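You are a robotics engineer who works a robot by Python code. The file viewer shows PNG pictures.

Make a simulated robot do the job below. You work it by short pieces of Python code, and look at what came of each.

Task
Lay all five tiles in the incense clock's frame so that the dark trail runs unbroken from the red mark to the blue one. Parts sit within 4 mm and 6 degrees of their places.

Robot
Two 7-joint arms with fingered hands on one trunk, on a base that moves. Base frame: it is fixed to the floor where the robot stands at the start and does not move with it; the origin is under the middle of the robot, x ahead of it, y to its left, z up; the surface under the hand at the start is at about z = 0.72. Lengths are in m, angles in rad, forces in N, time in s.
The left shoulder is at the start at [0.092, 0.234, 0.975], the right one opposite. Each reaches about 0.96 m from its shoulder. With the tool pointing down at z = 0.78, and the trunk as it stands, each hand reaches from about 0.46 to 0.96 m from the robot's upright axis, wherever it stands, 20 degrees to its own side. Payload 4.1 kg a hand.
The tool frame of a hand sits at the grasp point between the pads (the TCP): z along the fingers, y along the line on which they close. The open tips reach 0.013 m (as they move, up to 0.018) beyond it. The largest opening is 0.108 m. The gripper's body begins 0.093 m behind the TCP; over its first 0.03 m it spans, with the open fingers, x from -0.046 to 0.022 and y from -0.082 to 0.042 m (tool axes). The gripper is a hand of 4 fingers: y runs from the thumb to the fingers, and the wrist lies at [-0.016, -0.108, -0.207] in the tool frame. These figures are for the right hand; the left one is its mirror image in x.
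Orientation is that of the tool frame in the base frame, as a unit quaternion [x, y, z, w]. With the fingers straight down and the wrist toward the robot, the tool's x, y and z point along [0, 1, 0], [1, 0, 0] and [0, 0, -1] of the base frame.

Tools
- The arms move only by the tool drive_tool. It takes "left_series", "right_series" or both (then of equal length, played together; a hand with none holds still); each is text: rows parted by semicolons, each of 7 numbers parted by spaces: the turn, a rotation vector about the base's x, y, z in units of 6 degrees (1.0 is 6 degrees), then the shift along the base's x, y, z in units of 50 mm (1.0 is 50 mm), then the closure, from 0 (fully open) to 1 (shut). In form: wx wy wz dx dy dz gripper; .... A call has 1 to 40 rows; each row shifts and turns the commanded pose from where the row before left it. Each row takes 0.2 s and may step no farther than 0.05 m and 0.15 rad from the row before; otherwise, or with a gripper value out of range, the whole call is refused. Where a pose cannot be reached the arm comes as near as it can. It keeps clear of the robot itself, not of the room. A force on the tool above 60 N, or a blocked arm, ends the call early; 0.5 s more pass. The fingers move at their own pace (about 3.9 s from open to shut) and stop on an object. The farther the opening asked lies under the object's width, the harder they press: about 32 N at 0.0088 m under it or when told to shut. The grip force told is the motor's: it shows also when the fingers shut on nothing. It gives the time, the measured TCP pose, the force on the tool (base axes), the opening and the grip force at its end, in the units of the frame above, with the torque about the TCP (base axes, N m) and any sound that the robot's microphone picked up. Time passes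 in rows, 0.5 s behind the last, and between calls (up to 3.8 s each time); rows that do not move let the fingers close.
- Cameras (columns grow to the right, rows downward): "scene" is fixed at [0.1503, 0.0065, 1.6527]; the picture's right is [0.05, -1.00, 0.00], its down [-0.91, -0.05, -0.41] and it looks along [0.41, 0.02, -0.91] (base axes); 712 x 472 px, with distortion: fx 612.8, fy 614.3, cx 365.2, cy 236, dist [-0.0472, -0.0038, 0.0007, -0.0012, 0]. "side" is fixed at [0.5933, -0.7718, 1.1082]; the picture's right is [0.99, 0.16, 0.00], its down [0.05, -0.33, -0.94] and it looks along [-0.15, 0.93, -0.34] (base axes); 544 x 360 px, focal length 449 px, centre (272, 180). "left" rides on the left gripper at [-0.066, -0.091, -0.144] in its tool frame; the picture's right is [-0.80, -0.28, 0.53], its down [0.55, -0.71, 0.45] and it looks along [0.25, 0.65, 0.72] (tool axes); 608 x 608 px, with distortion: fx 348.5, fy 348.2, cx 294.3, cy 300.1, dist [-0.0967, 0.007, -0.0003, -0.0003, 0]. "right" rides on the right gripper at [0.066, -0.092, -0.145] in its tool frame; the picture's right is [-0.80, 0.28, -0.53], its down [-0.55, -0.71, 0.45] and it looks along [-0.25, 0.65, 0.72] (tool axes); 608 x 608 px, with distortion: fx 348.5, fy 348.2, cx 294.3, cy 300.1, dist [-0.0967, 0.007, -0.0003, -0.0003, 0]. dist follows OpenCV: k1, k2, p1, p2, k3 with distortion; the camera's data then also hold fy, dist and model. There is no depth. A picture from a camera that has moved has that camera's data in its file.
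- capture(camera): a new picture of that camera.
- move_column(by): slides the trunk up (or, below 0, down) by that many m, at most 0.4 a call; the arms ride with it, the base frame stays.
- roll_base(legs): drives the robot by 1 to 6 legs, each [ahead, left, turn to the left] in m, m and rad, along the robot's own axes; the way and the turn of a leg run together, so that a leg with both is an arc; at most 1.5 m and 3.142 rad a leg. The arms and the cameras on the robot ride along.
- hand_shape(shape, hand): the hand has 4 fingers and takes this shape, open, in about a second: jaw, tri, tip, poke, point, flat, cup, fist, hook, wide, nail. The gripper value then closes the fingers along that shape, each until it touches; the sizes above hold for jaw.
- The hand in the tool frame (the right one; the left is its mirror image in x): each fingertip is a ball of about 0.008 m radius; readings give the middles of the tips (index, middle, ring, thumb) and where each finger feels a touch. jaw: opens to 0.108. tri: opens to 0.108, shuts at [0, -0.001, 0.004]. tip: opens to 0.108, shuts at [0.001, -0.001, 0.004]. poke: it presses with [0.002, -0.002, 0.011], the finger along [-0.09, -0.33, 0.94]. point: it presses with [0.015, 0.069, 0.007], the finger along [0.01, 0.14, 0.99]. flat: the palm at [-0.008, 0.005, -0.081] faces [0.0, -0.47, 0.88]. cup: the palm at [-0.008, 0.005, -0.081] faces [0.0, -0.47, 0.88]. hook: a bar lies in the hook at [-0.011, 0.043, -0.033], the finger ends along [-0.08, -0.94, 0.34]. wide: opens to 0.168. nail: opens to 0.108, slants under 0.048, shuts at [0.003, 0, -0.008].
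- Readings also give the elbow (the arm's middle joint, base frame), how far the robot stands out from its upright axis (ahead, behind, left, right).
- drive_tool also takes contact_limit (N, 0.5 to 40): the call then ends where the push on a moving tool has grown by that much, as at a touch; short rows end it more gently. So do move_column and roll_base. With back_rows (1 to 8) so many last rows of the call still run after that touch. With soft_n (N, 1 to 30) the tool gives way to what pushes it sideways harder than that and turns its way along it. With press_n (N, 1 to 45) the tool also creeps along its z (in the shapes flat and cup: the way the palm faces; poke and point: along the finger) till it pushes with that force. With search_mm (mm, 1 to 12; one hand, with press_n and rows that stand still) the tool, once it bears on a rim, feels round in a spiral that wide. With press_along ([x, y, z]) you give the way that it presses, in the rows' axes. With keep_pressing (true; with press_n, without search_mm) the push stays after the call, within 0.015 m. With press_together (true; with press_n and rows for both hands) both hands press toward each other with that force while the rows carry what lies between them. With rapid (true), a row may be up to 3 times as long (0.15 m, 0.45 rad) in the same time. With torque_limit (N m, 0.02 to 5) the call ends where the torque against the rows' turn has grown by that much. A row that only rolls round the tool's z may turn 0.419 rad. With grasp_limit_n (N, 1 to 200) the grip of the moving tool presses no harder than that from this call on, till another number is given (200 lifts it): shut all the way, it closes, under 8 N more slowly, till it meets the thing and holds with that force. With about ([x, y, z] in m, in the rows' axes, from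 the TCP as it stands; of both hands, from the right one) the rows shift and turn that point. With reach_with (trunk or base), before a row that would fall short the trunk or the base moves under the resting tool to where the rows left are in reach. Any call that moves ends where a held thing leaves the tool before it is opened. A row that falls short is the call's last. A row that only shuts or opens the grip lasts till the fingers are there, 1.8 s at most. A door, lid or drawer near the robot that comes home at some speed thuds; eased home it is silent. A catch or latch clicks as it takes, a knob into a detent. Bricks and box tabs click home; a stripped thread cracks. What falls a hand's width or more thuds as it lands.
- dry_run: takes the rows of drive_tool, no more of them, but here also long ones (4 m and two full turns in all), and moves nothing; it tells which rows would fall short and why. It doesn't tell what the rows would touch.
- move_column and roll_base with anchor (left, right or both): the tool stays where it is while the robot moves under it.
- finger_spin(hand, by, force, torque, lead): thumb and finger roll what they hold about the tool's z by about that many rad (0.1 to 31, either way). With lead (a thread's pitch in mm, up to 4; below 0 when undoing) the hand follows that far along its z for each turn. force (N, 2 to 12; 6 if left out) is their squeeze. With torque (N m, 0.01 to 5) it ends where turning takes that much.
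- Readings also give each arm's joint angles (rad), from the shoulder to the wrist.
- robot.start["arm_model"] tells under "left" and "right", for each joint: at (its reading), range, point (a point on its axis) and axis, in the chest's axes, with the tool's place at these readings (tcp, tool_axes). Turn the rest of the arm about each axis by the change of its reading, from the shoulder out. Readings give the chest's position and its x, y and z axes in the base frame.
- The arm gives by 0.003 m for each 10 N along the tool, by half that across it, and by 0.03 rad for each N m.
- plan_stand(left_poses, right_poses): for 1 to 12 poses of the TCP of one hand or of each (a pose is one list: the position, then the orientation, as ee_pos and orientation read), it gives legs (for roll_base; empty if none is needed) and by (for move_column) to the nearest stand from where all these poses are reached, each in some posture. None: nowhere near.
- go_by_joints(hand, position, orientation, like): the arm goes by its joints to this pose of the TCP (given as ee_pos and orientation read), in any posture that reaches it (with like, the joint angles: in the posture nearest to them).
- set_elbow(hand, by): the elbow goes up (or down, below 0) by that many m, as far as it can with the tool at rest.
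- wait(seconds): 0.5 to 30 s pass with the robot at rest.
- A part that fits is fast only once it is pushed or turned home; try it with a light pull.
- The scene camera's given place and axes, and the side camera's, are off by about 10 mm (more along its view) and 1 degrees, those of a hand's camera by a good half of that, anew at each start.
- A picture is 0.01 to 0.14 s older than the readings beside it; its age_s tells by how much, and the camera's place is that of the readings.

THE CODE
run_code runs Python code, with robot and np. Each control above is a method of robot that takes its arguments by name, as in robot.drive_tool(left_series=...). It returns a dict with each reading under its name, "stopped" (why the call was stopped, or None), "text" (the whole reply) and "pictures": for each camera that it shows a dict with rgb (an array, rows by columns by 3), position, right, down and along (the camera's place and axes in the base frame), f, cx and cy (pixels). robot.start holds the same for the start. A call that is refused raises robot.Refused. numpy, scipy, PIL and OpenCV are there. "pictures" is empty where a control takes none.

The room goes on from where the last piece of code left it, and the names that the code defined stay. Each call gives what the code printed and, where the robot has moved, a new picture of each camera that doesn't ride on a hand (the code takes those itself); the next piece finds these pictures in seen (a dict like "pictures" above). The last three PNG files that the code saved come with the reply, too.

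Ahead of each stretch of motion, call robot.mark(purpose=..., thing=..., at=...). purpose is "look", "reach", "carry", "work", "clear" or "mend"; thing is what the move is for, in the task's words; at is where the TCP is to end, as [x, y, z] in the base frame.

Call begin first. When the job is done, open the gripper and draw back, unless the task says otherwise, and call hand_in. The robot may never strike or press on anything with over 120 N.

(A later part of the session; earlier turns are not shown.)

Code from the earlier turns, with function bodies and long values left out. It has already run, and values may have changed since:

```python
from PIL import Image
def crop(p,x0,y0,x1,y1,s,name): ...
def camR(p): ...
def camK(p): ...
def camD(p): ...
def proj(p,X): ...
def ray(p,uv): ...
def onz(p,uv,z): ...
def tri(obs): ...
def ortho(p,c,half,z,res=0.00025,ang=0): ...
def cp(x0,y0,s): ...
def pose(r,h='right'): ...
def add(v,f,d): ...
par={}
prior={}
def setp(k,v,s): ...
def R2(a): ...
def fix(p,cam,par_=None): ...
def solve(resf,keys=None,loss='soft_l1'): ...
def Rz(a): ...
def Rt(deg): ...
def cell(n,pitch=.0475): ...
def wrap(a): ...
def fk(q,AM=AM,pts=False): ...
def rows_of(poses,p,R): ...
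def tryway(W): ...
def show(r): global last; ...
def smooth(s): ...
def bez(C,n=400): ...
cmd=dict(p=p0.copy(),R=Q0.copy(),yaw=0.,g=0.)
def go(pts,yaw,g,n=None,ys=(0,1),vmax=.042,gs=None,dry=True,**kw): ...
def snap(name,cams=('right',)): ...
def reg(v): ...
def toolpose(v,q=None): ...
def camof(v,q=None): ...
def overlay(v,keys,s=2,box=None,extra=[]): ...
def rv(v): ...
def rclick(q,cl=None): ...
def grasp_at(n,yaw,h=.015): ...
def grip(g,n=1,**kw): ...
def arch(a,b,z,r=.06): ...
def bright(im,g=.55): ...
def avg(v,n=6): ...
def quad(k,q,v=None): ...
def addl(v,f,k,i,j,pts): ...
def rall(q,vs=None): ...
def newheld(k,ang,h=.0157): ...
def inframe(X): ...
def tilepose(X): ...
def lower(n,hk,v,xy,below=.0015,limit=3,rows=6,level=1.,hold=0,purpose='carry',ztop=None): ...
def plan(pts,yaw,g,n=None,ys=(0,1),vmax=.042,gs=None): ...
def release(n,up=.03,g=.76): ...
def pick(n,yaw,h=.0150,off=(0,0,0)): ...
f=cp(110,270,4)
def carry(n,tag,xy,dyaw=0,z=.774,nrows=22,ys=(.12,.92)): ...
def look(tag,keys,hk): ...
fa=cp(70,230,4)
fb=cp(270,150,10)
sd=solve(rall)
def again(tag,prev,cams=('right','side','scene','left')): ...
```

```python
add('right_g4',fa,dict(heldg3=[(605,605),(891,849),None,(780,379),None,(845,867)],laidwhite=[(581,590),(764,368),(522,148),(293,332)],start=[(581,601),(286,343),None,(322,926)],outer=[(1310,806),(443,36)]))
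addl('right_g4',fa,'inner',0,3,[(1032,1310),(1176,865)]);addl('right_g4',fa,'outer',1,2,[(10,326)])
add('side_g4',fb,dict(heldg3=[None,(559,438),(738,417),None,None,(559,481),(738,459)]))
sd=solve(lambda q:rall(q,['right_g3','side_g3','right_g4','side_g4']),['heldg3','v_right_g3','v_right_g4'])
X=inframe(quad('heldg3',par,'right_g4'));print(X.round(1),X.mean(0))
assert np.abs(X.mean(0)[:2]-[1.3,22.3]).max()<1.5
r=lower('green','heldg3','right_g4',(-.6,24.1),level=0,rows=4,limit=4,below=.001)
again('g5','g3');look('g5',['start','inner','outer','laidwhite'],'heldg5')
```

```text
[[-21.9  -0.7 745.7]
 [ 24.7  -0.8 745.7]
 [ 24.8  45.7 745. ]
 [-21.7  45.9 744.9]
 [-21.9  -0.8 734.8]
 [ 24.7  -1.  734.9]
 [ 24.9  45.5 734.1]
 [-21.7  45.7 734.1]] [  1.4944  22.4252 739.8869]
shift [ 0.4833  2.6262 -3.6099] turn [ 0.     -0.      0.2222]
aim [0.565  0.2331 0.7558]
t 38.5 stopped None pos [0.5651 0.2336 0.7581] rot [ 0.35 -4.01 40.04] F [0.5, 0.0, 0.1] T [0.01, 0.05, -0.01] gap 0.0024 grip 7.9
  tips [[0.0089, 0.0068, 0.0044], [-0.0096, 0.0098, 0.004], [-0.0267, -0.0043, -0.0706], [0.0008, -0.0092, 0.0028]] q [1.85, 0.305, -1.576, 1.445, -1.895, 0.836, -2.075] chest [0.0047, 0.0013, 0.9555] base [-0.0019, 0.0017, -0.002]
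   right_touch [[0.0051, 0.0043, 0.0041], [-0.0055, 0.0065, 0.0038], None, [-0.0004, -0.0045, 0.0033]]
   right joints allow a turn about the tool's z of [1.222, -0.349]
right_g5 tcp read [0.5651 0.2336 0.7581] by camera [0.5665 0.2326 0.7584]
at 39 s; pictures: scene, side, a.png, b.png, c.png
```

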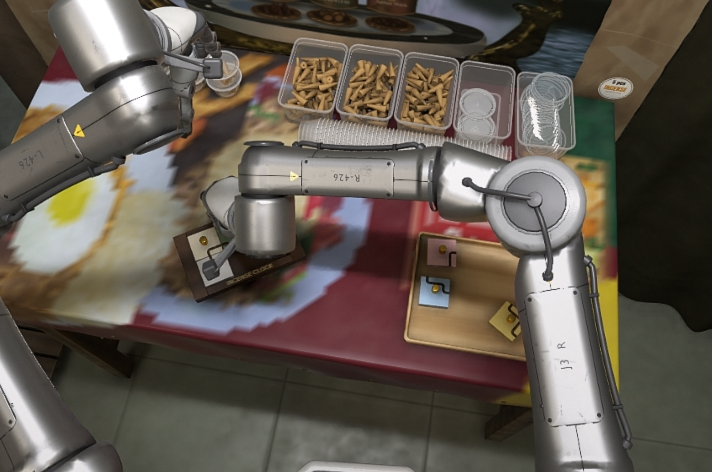

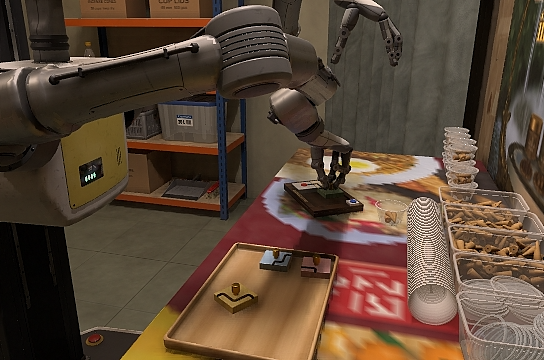

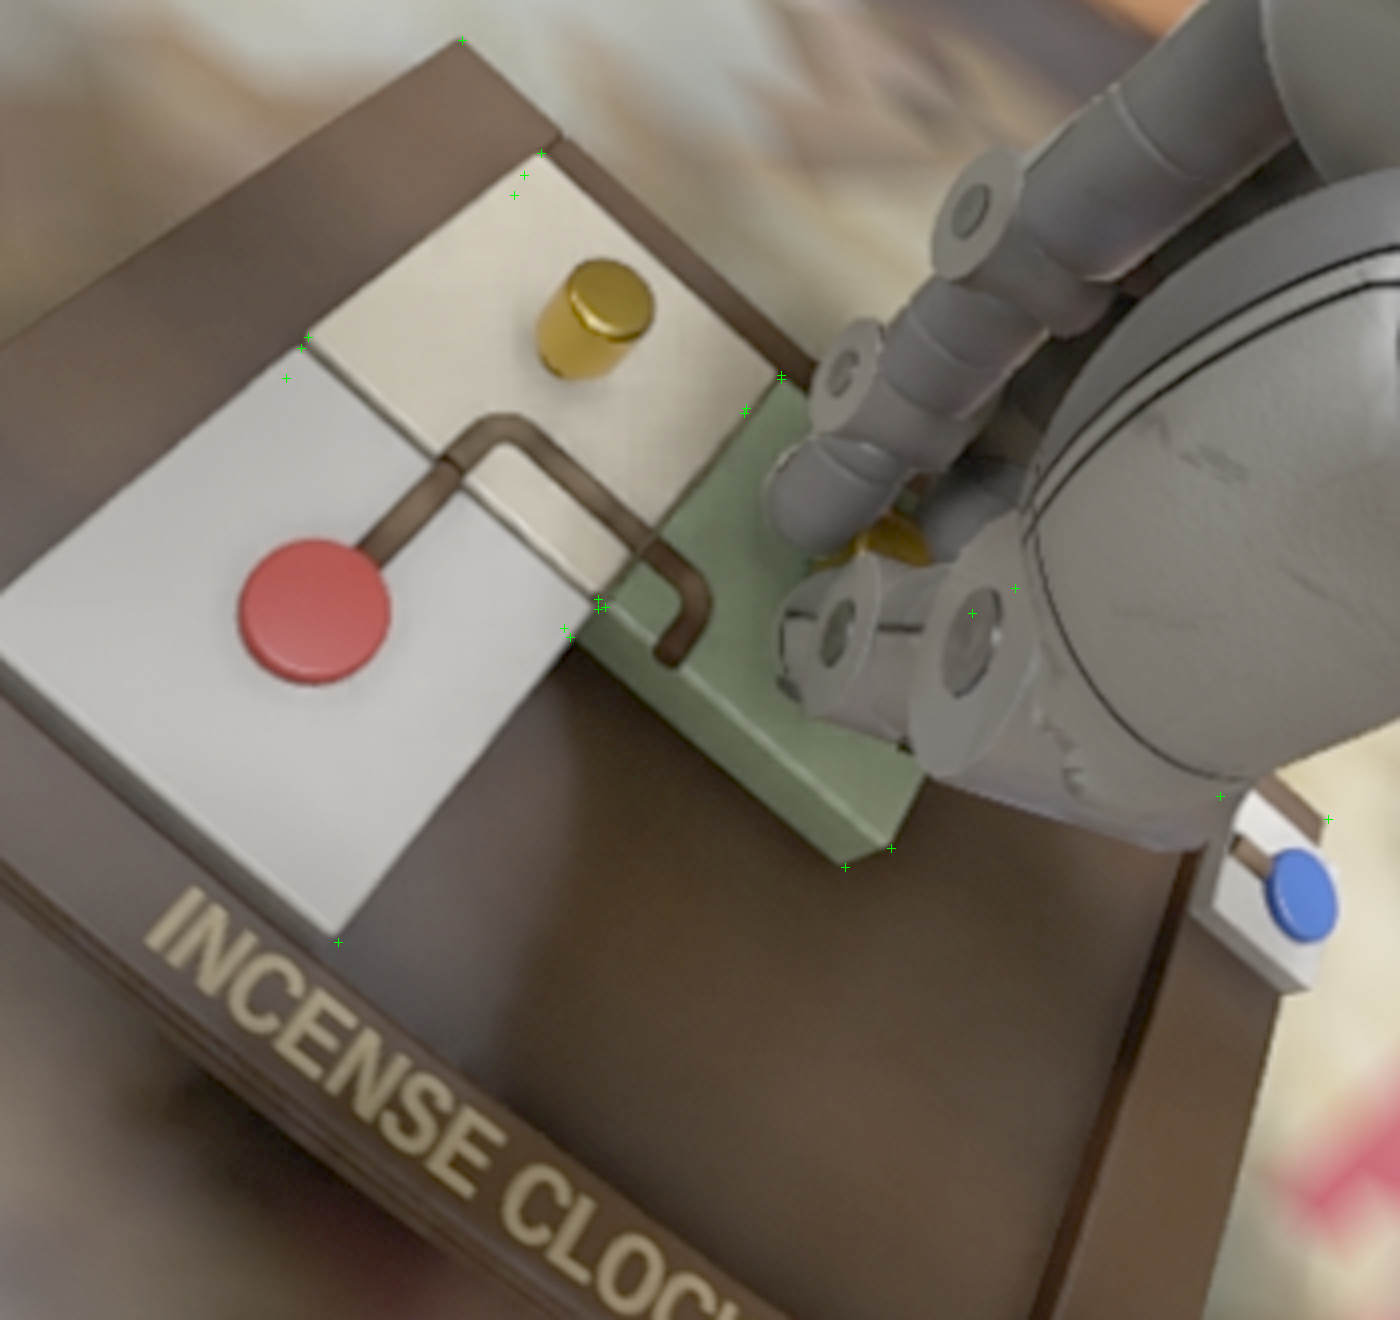

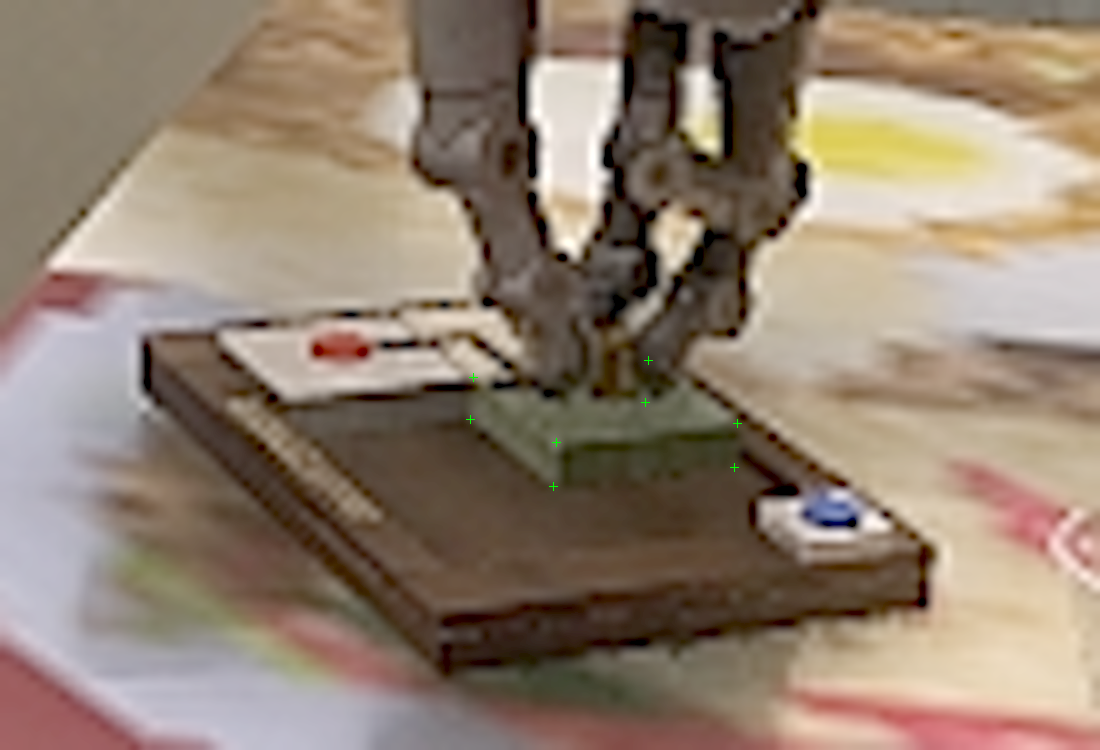

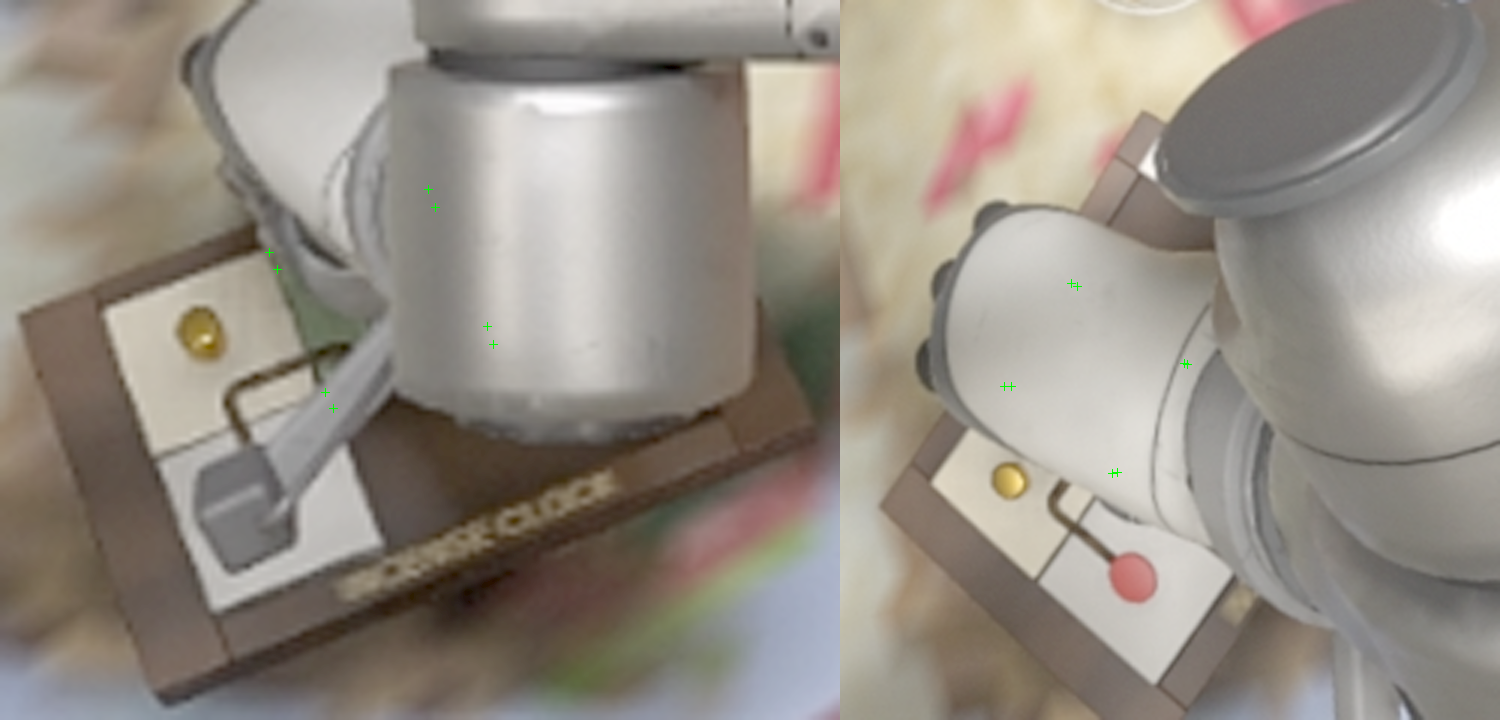

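```python
def reach(n,yaw,tag,nrows=12,ys=(.1,1)):
    g=grasp_at(n,yaw,.015)
    robot.mark(purpose='reach',thing=n+' tile',at=g.tolist())
    h=g+[0,0,.032]
    r=go(bez([cmd['p'],cmd['p']+[0,-.03,.03],h+[0,.03,.035],h]),yaw,.72,n=nrows,ys=ys,vmax=.046)
    snap(tag,('right','side','scene','left'));reg('right_'+tag)
    Image.fromarray(overlay('right_'+tag,[n,'tips'],2)).save('a.png')
    Image.fromarray(overlay('left_'+tag,['start','outer'],4,(330,380,600,608))).save('b.png')
release('green')
snap('g6',('right','side'));reg('right_g6')
Image.fromarray(bright(overlay('right_g6',['start','inner','outer','laidwhite'],4,(70,230,420,560)))).save('c.png')
reach('blue',-10,'b1')
```

```text
aim [0.565  0.2331 0.7858]
t 41.1 stopped None pos [0.5637 0.2341 0.7872] rot [ 0.25 -4.06 40.04] F [0.5, 0.4, -0.3] T [-0.01, 0.02, 0.0] gap 0.0289 grip 0.1
  tips [[0.0091, 0.0208, 0.0036], [-0.0093, 0.0211, 0.0041], [-0.0269, -0.008, -0.0599], [-0.0004, -0.0207, 0.0026]] q [1.883, 0.328, -1.55, 1.449, -1.843, 0.86, -2.114] chest [0.0047, 0.0013, 0.9555] base [-0.0019, 0.0017, -0.002]
   right joints allow a turn about the tool's z of [1.047, -0.349]
right_g6 tcp read [0.5637 0.2341 0.7872] by camera [0.5658 0.2335 0.7873]
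12 rows; aim [ 0.4902 -0.0986  0.782 ] -10
t 43.8 stopped None pos [ 0.4917 -0.0987  0.7842] rot [ 0.09 -0.07 -9.98] F [0.2, -0.4, -0.2] T [0.01, 0.0, 0.03] gap 0.0319 grip 0.0
  tips [[0.0093, 0.0233, 0.0032], [-0.0108, 0.0232, 0.0035], [-0.0269, -0.008, -0.0599], [-0.0003, -0.0226, 0.0029]] q [1.95, 0.923, -1.716, 2.234, -1.941, 1.337, -1.175] chest [0.0043, 0.0006, 0.9563] base [-0.0019, 0.0017, -0.002]
   right joints allow a turn about the tool's z of [5.061, -1.222]
right_b1 tcp read [ 0.4917 -0.0987  0.7842] by camera [ 0.4911 -0.0989  0.7832]
at 44 s; pictures: scene, side, c.png, a.png, b.png
```

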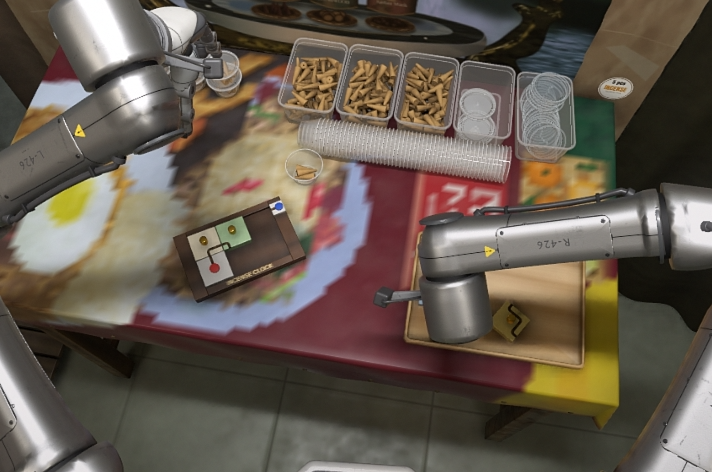

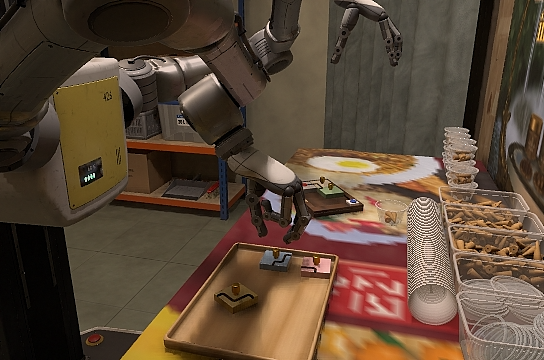

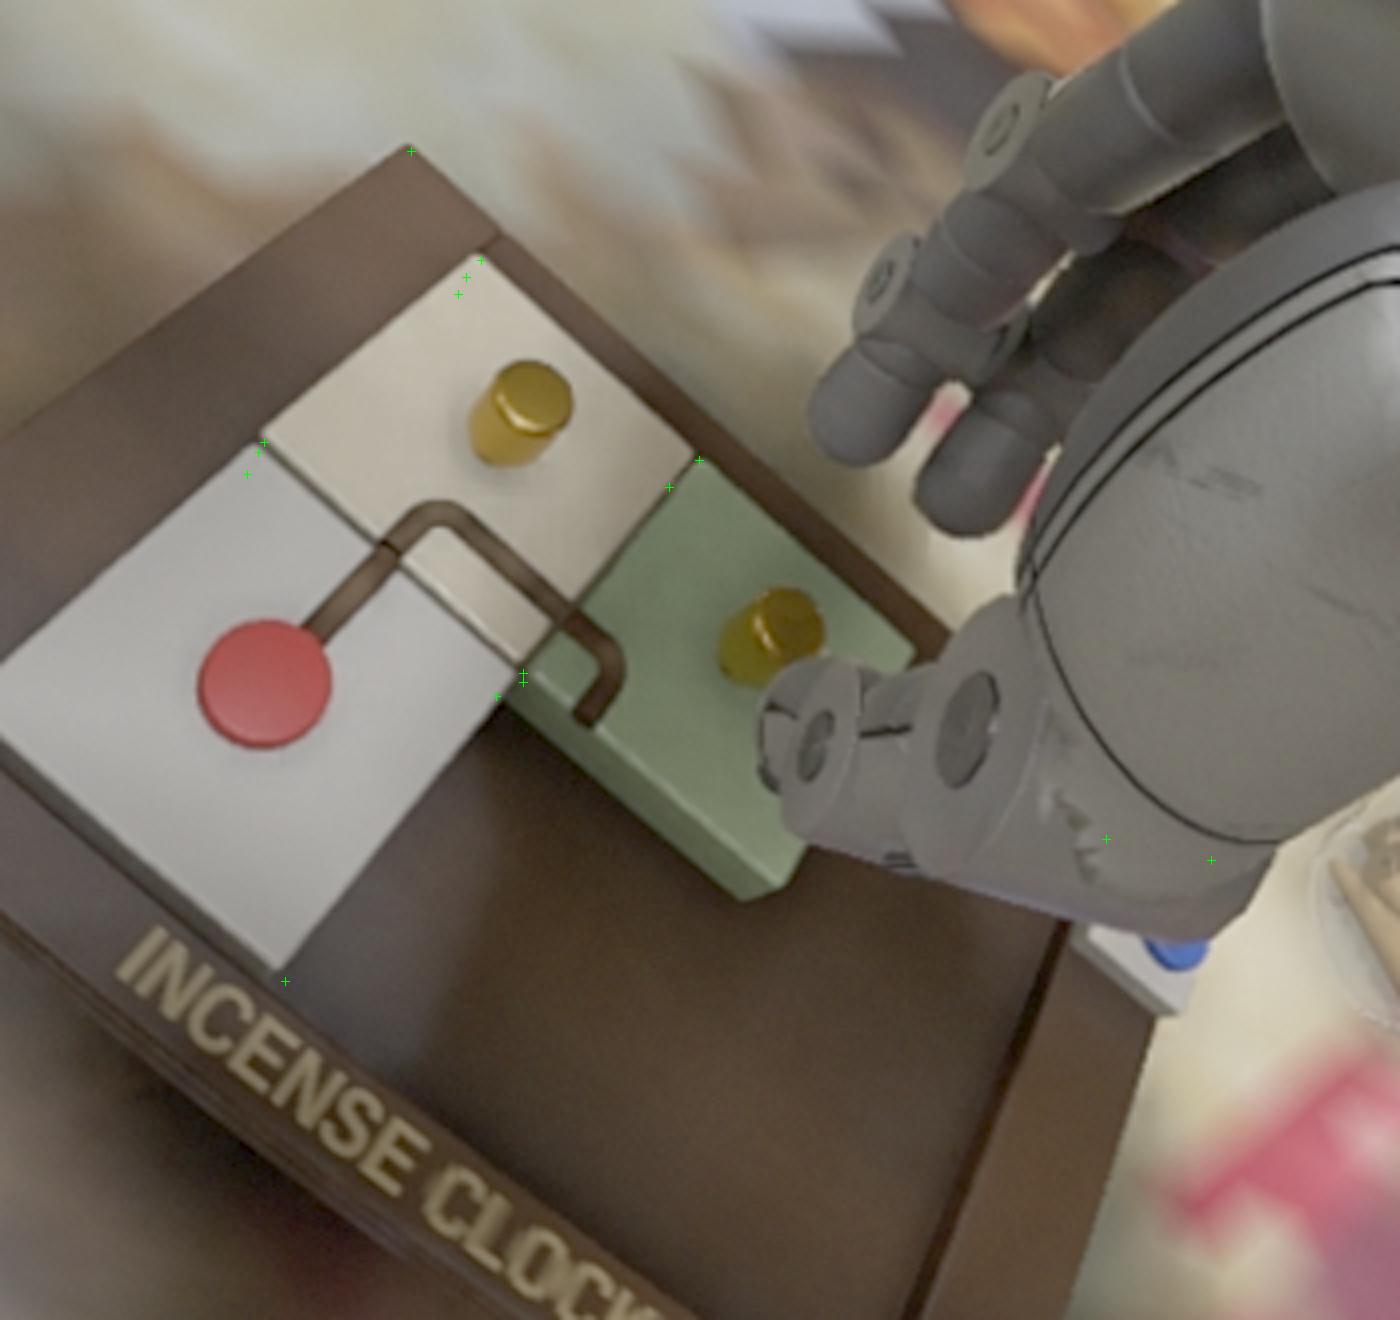

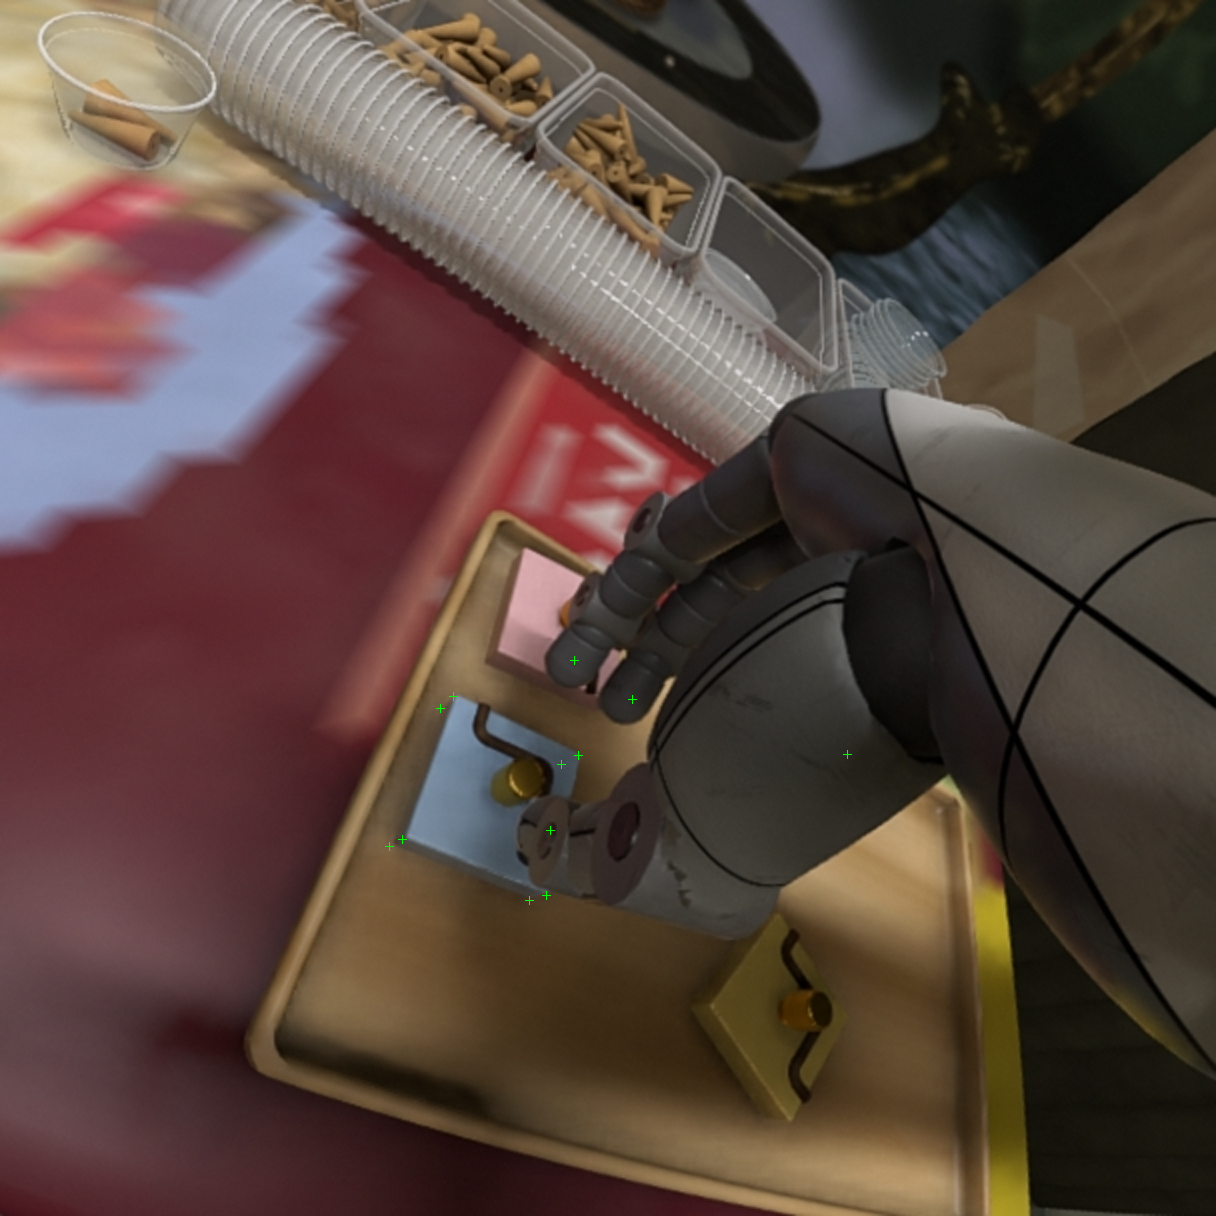

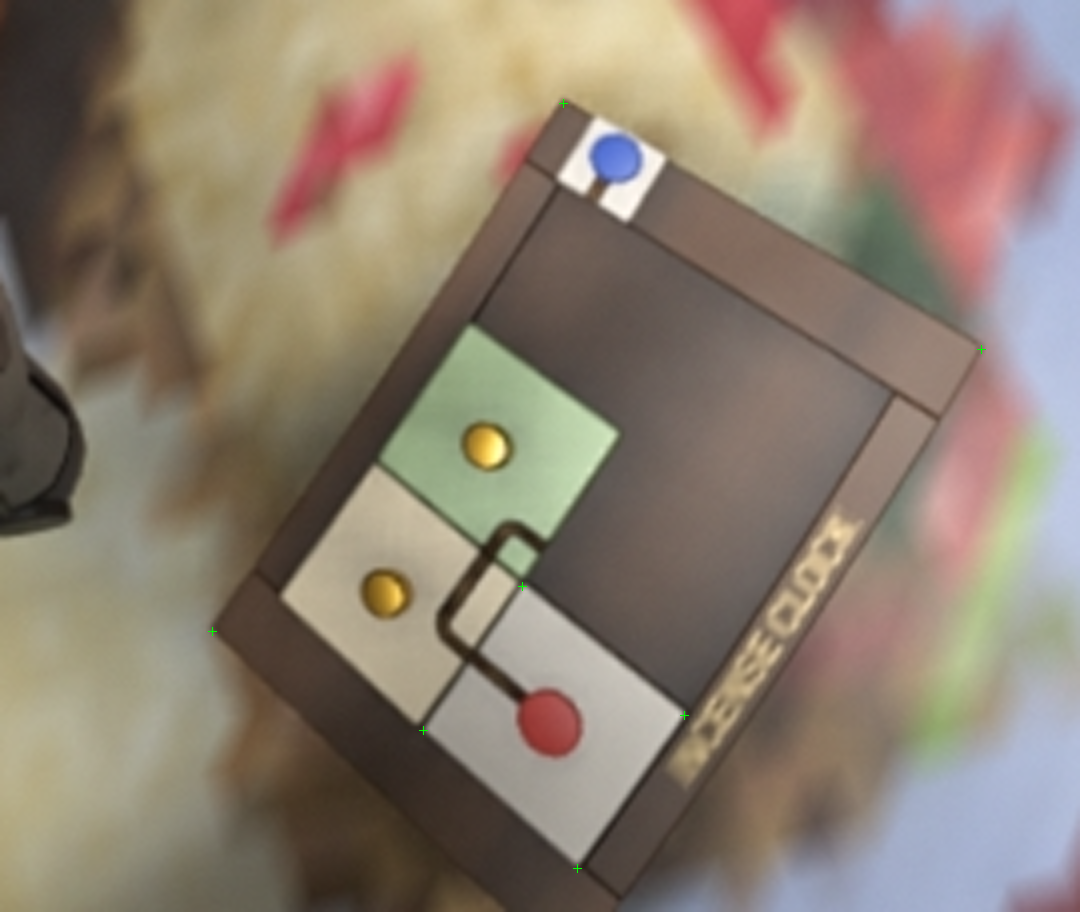

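```python
setp('laidgreen',cell('green'),[.01,.01,.2])
add('right_g6',fa,dict(laidgreen=[(527,671),(783,887),(916,646),(701,457),None,(742,903)],laidwhite=[(519,666),(696,454),(477,253),(261,433)],start=[(517,675),(254,443),None,(278,972)],outer=[None,(408,143)]))
addl('right_g6',fa,'inner',0,3,[(924,1310),(1068,930)]);addl('right_g6',fa,'outer',1,2,[(10,434)])
sd=solve(lambda q:rall(q,['right_g6']),['laidgreen','v_right_g6']);print(inframe(quad('laidgreen',par))[:4].round(1))
r=pick('blue',-10,.0143)
assert sum(t is not None for t in r['right_touch'])==3 and not r['stopped']
snap('b2',('right',));reg('right_b2')
carry('blue','b3',(1.,-23.6),dyaw=1,nrows=16,z=.773)
look('b3',['start','inner','outer','laidwhite','laidgreen'],'heldb3')
```

```text
[[-23.8   0.8 742.8]
 [ 22.8   0.5 742.8]
 [ 23.   47.1 742.8]
 [-23.5  47.3 742.8]]
aim [ 0.4903 -0.0994  0.7493]
t 47.6 stopped None pos [ 0.4905 -0.0998  0.75  ] rot [-0.07 -0.09 -9.82] F [-0.2, 0.3, 0.4] T [-0.03, 0.02, -0.02] gap 0.0032 grip 8.2
  tips [[0.0104, 0.0108, 0.0049], [-0.0089, 0.0086, 0.0044], [-0.0276, -0.0073, -0.0656], [0.0011, -0.0098, 0.0032]] q [1.888, 0.883, -1.74, 2.238, -2.023, 1.34, -1.121] chest [0.0043, 0.0006, 0.9563] base [-0.0019, 0.0017, -0.002]
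   left_mean force [-0.04, -0.07, -0.23]
   right_mean force [-0.11, -0.25, 0.1]
   right_touch [[0.0049, 0.0056, 0.0049], [-0.0053, 0.0056, 0.0042], None, [0.001, -0.0034, 0.0027]]
   right joints allow a turn about the tool's z of [5.061, -1.047]
right_b2 tcp read [ 0.4905 -0.0998  0.75  ] by camera [ 0.492  -0.1009  0.7519]
16 rows; aim [0.5262 0.2096 0.773 ] 22.61096542120273
t 51.3 stopped None pos [0.5261 0.2105 0.7766] rot [ 0.13  0.22 22.27] F [0.3, 0.6, -0.7] T [-0.04, 0.01, 0.02] gap 0.0035 grip 8.2
  tips [[0.0084, 0.0085, 0.0046], [-0.0089, 0.0086, 0.0044], [-0.0273, -0.0056, -0.0716], [0.0011, -0.0098, 0.0032]] q [1.948, 0.291, -1.569, 1.546, -1.861, 1.093, -1.712] chest [0.0034, 0.0018, 0.9551] base [-0.0019, 0.0017, -0.002]
   right_touch [[0.0049, 0.0065, 0.0047], [-0.0053, 0.0062, 0.0039], None, [0.0002, -0.0041, 0.0028]]
   right joints allow a turn about the tool's z of [0.873, -0.873]
right_b3 tcp read [0.5261 0.2105 0.7766] by camera [0.5263 0.21   0.7748]
at 51 s; pictures: scene, side, a.png, b.png, c.png
```

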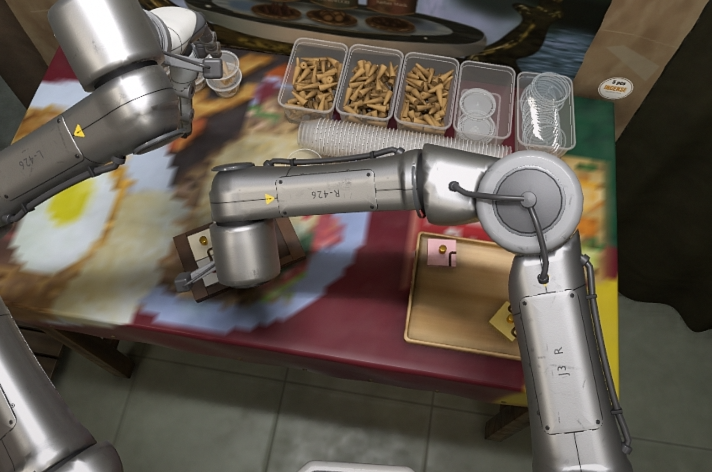

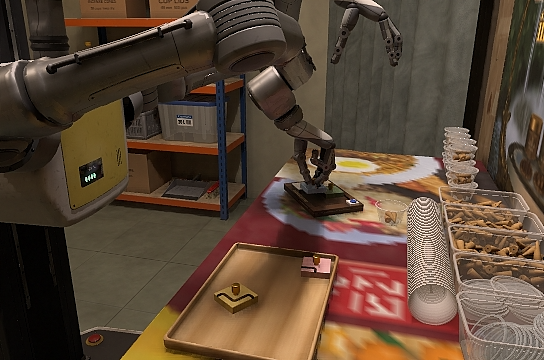

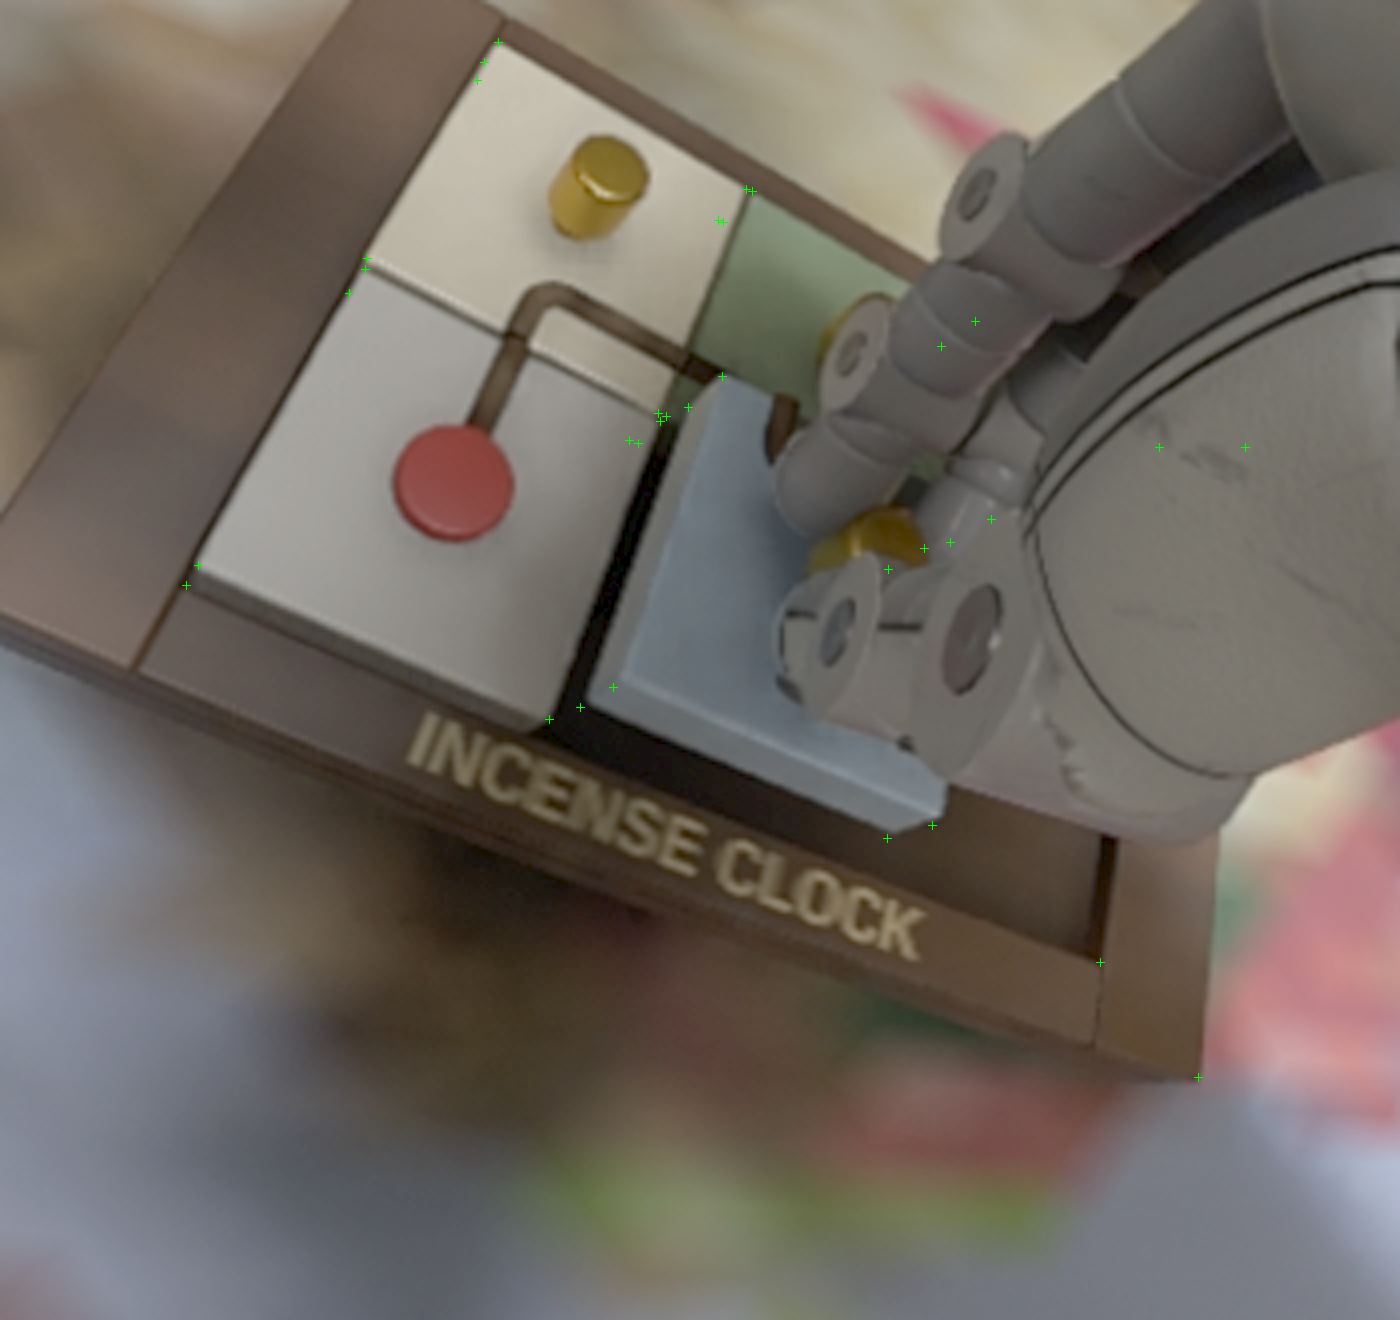

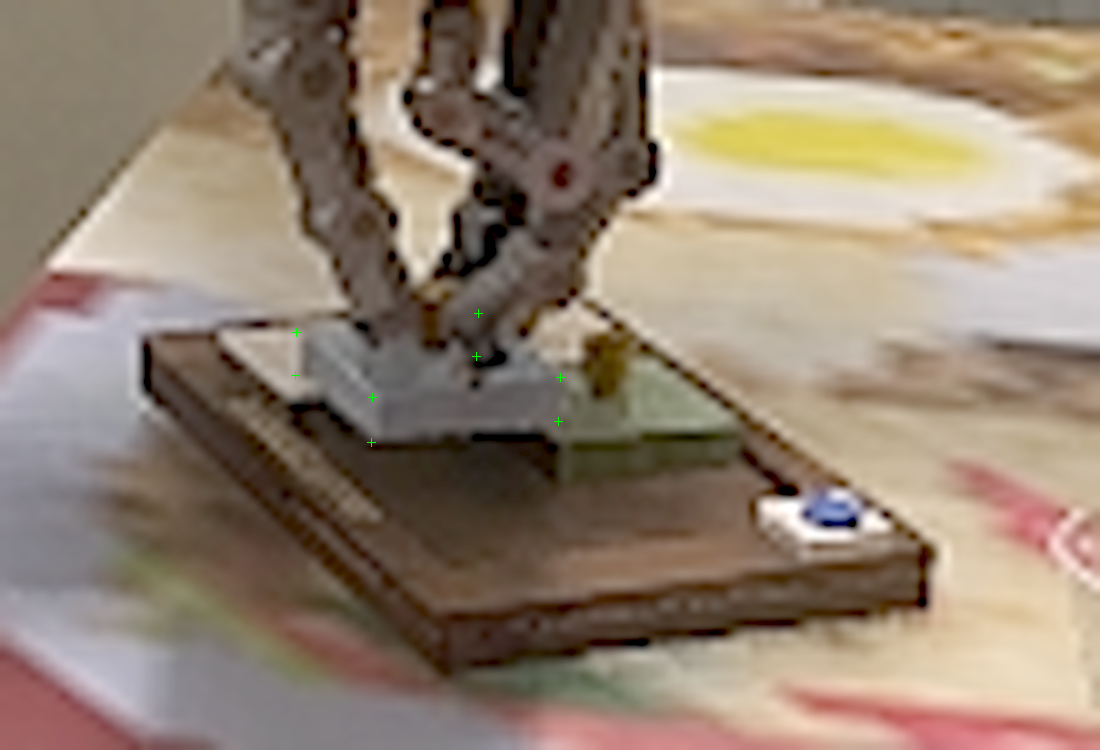

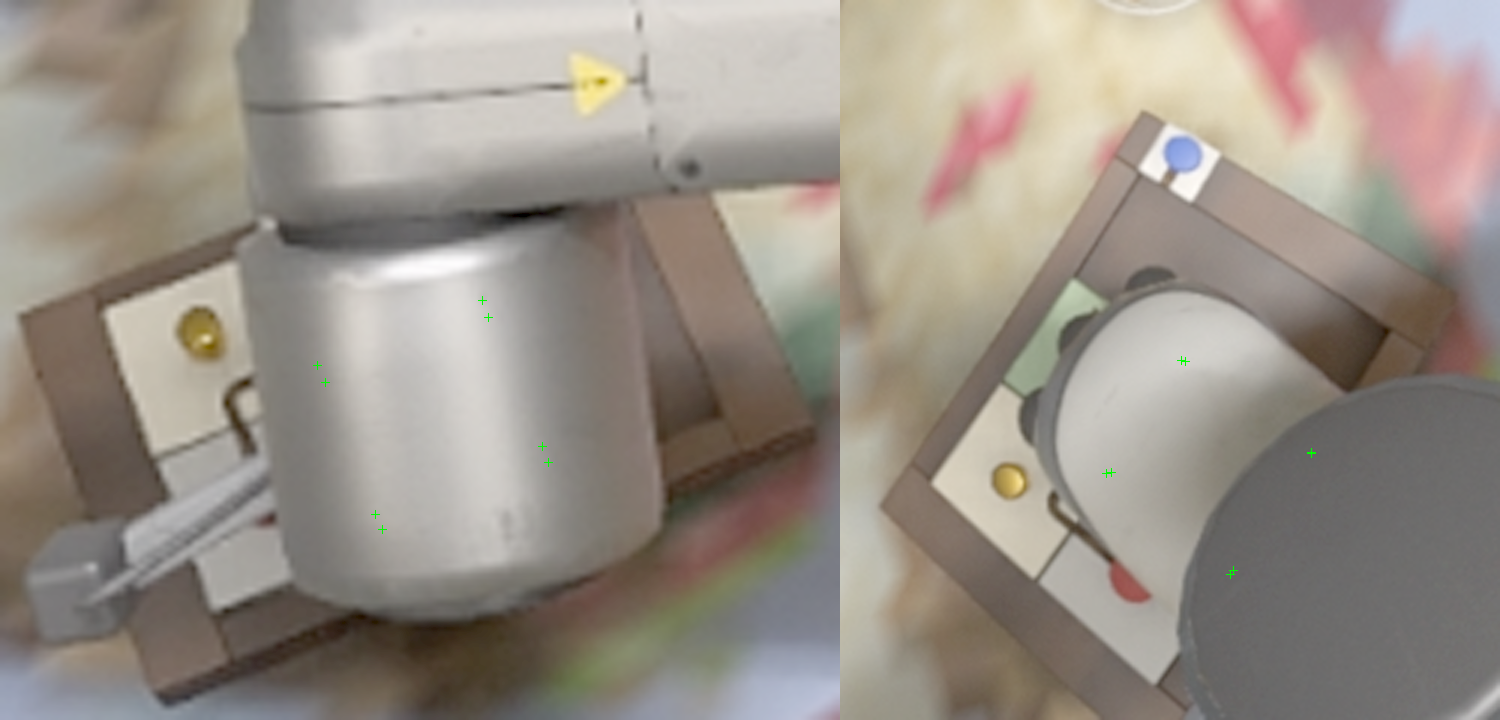

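```python
prior['heldb3'][1][4:]=.05
add('right_b3',fa,dict(heldb3=[None,(722,373),(619,679),(943,815),None,None,(584,702),(895,832)],laidwhite=[(659,413),(747,188),(498,40),(367,259)],start=[(660,422),(364,270),(197,567),(550,719)],inner=[None,None,(185,589),(1104,963)],outer=[None,None,None,(1202,1079)]))
addl('right_b3',fa,'heldb3',3,0,[(949,783)]);addl('right_b3',fa,'heldb3',5,6,[(667,455)]);addl('right_b3',fa,'inner',2,3,[(700,797),(850,860)]);addl('right_b3',fa,'outer',1,2,[(10,504),(345,10)])
add('side_b3',fb,dict(heldb3=[(565,383),None,(304,338),(381,398),(563,427),None,None,(378,441)],laidgreen=[None,(560,446),(738,429)]))
keys=['heldb3','v_right_b3','laidgreen','v_right_g6','cam_side']
sd=solve(rall,keys)
for k in keys: print(k,par[k],sd[k])
X=inframe(quad('heldb3',par,'right_b3'));print(X.round(1),X.mean(0));print(inframe(quad('laidgreen',par))[:4].round(1))
print((rall(par,['right_b3'])*.4).round(1),(rall(par,['side_b3'])*.4).round(1))
Image.fromarray(bright(overlay('right_b3',['start','inner','heldb3'],9,(190,310,330,460)))).save('a.png')
```

```text
heldb3 [ 0.0008  0.0024  0.0154 -1.4675 -0.0129  0.0336] [0.0002 0.0002 0.0004 0.0046 0.0092 0.0096]
v_right_b3 [ 0.0003  0.0001 -0.0009  0.0009  0.0001 -0.002 ] [0.0001 0.0001 0.0002 0.002  0.0026 0.0012]
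laidgreen [0.5684 0.2346 2.0589] [0.0002 0.0002 0.0043]
v_right_g6 [ 0.0005 -0.001  -0.0007  0.     -0.0012  0.0018] [0.0002 0.0002 0.0002 0.0022 0.0026 0.0016]
cam_side [ 0.0035 -0.002  -0.0023  0.0097 -0.0011 -0.0049] [0.001  0.0009 0.001  0.001  0.001  0.0018]
[[ 23.8   1.3 758.9]
 [-22.8   1.3 758.7]
 [-22.8 -45.2 760.4]
 [ 23.7 -45.2 760.7]
 [ 23.8   0.9 748.1]
 [-22.7   0.9 747.8]
 [-22.7 -45.6 749.6]
 [ 23.8 -45.6 749.8]] [  0.5076 -22.1653 754.2515]
[[-23.8   0.8 742.8]
 [ 22.8   0.5 742.8]
 [ 23.   47.1 742.8]
 [-23.5  47.3 742.8]]
[-0.3  0.   0.1  0.  -0.7  0.   0.4  0.1  0.2 -0.1 -0.1 -0.1  0.  -0.1 -0.1  0.2 -0.2 -0.3  0.2 -0.4 -0.  -0.4 -0.  -0.   0.2  0.4 -0.1 -0.5 -0.1  0.   0.1
 -0.2  0.8  0.9 -1.8 -1.1  0.6  0.2] [ 0.1 -0.2 -0.2 -0.6 -0.2 -0.2 -0.  -0.1 -0.2 -0.  -0.2 -0.   0.2 -0.5]
at 51 s; pictures: a.png
```

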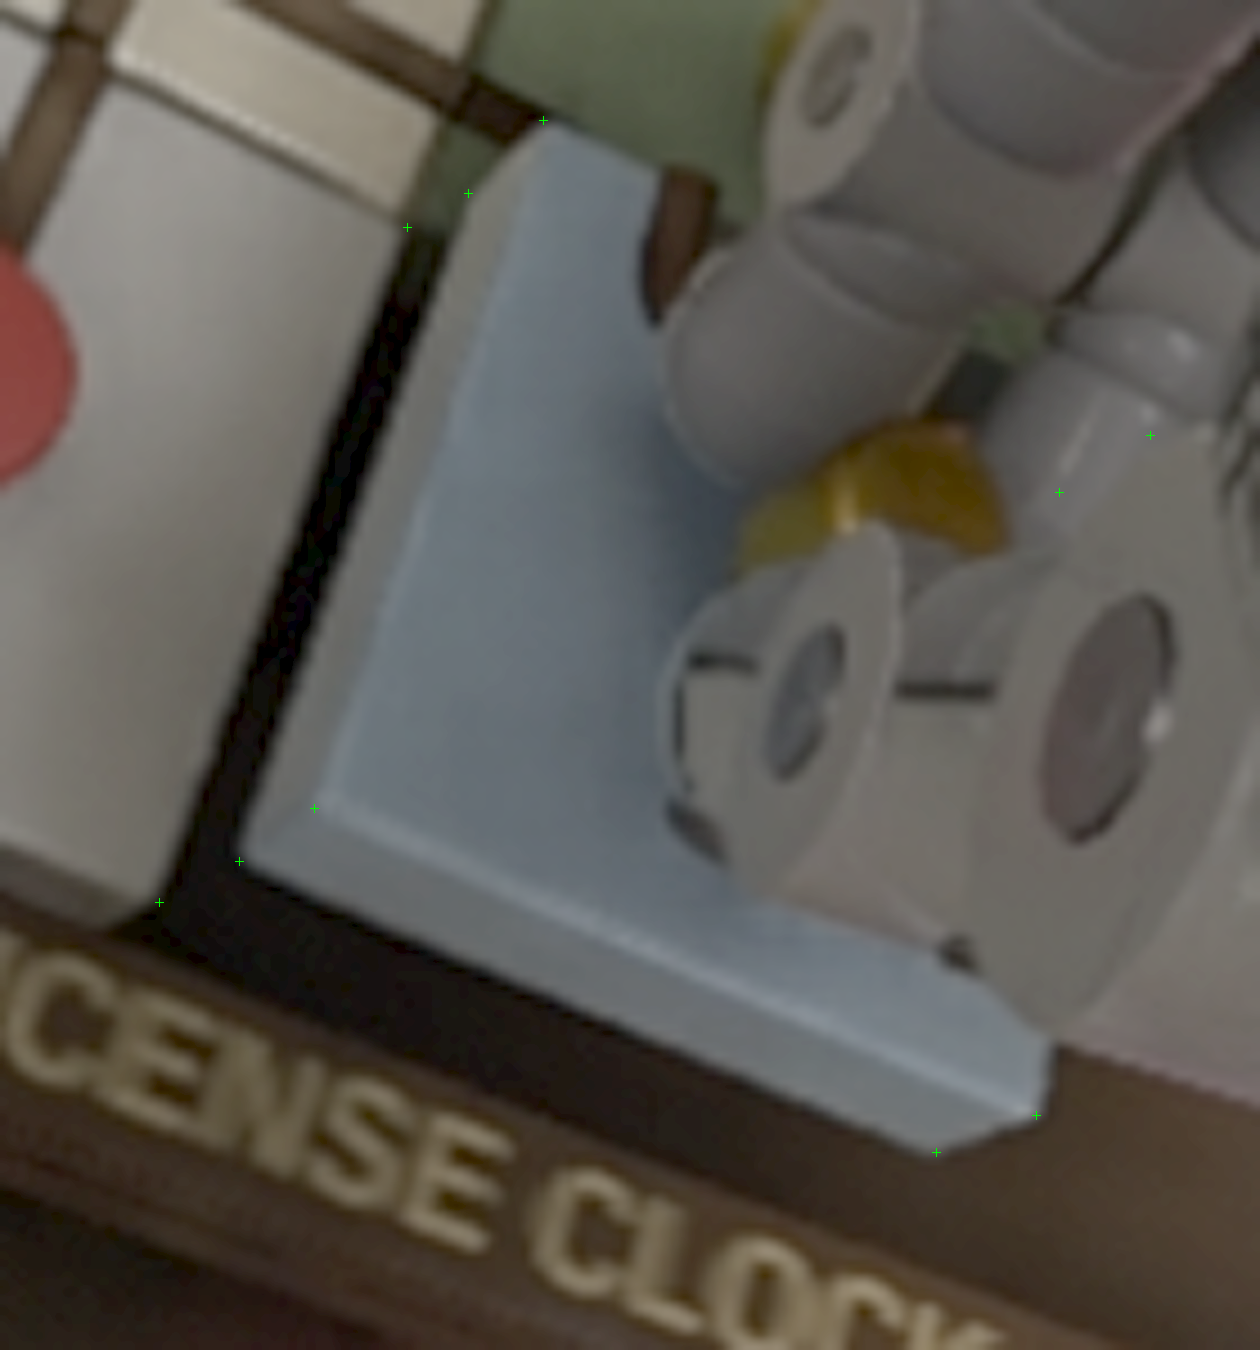

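```python
r=lower('blue','heldb3','right_b3',(-.2,-23.8),level=.7,rows=6,limit=4,below=.0007)
again('b4','b3');look('b4',['start','inner','outer','laidwhite','laidgreen'],'heldb4')
```

```text
shift [ -2.2287  -0.4907 -17.7446] turn [ 0.9259 -1.2434  0.0384]
aim [0.524  0.2091 0.7553]
t 52.8 stopped stopped in row 5 (right hand): the force on the tool changed by as much as was asked; the commanded pose now lies on the row's line, as far along as the tool got pos [0.5251 0.2089 0.7661] rot [ 0.29 -1.46 22.33] F [-0.6, -0.1, -1.5] T [0.03, -0.01, 0.0] gap 0.0031 grip 8.1
  tips [[0.0101, 0.0091, 0.0052], [-0.0097, 0.0091, 0.0047], [-0.0273, -0.0056, -0.0716], [0.0011, -0.0098, 0.0032]] q [1.944, 0.288, -1.585, 1.58, -1.92, 1.086, -1.651] chest [0.0033, 0.0018, 0.9551] base [-0.0019, 0.0017, -0.002]
   right_touch [[0.0052, 0.0058, 0.0049], [-0.0053, 0.0045, 0.0037], None, [-0.0008, -0.0039, 0.0028]]
   right joints allow a turn about the tool's z of [1.047, -0.873]
   stopped in row 5 (right hand) the force on the tool changed by as much as was asked; the commanded pose now lies on the row's line, as far along as the tool got
right_b4 tcp read [0.5251 0.2089 0.7661] by camera [0.5256 0.2072 0.7663]
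at 53 s; pictures: scene, side, a.png, b.png, c.png
```

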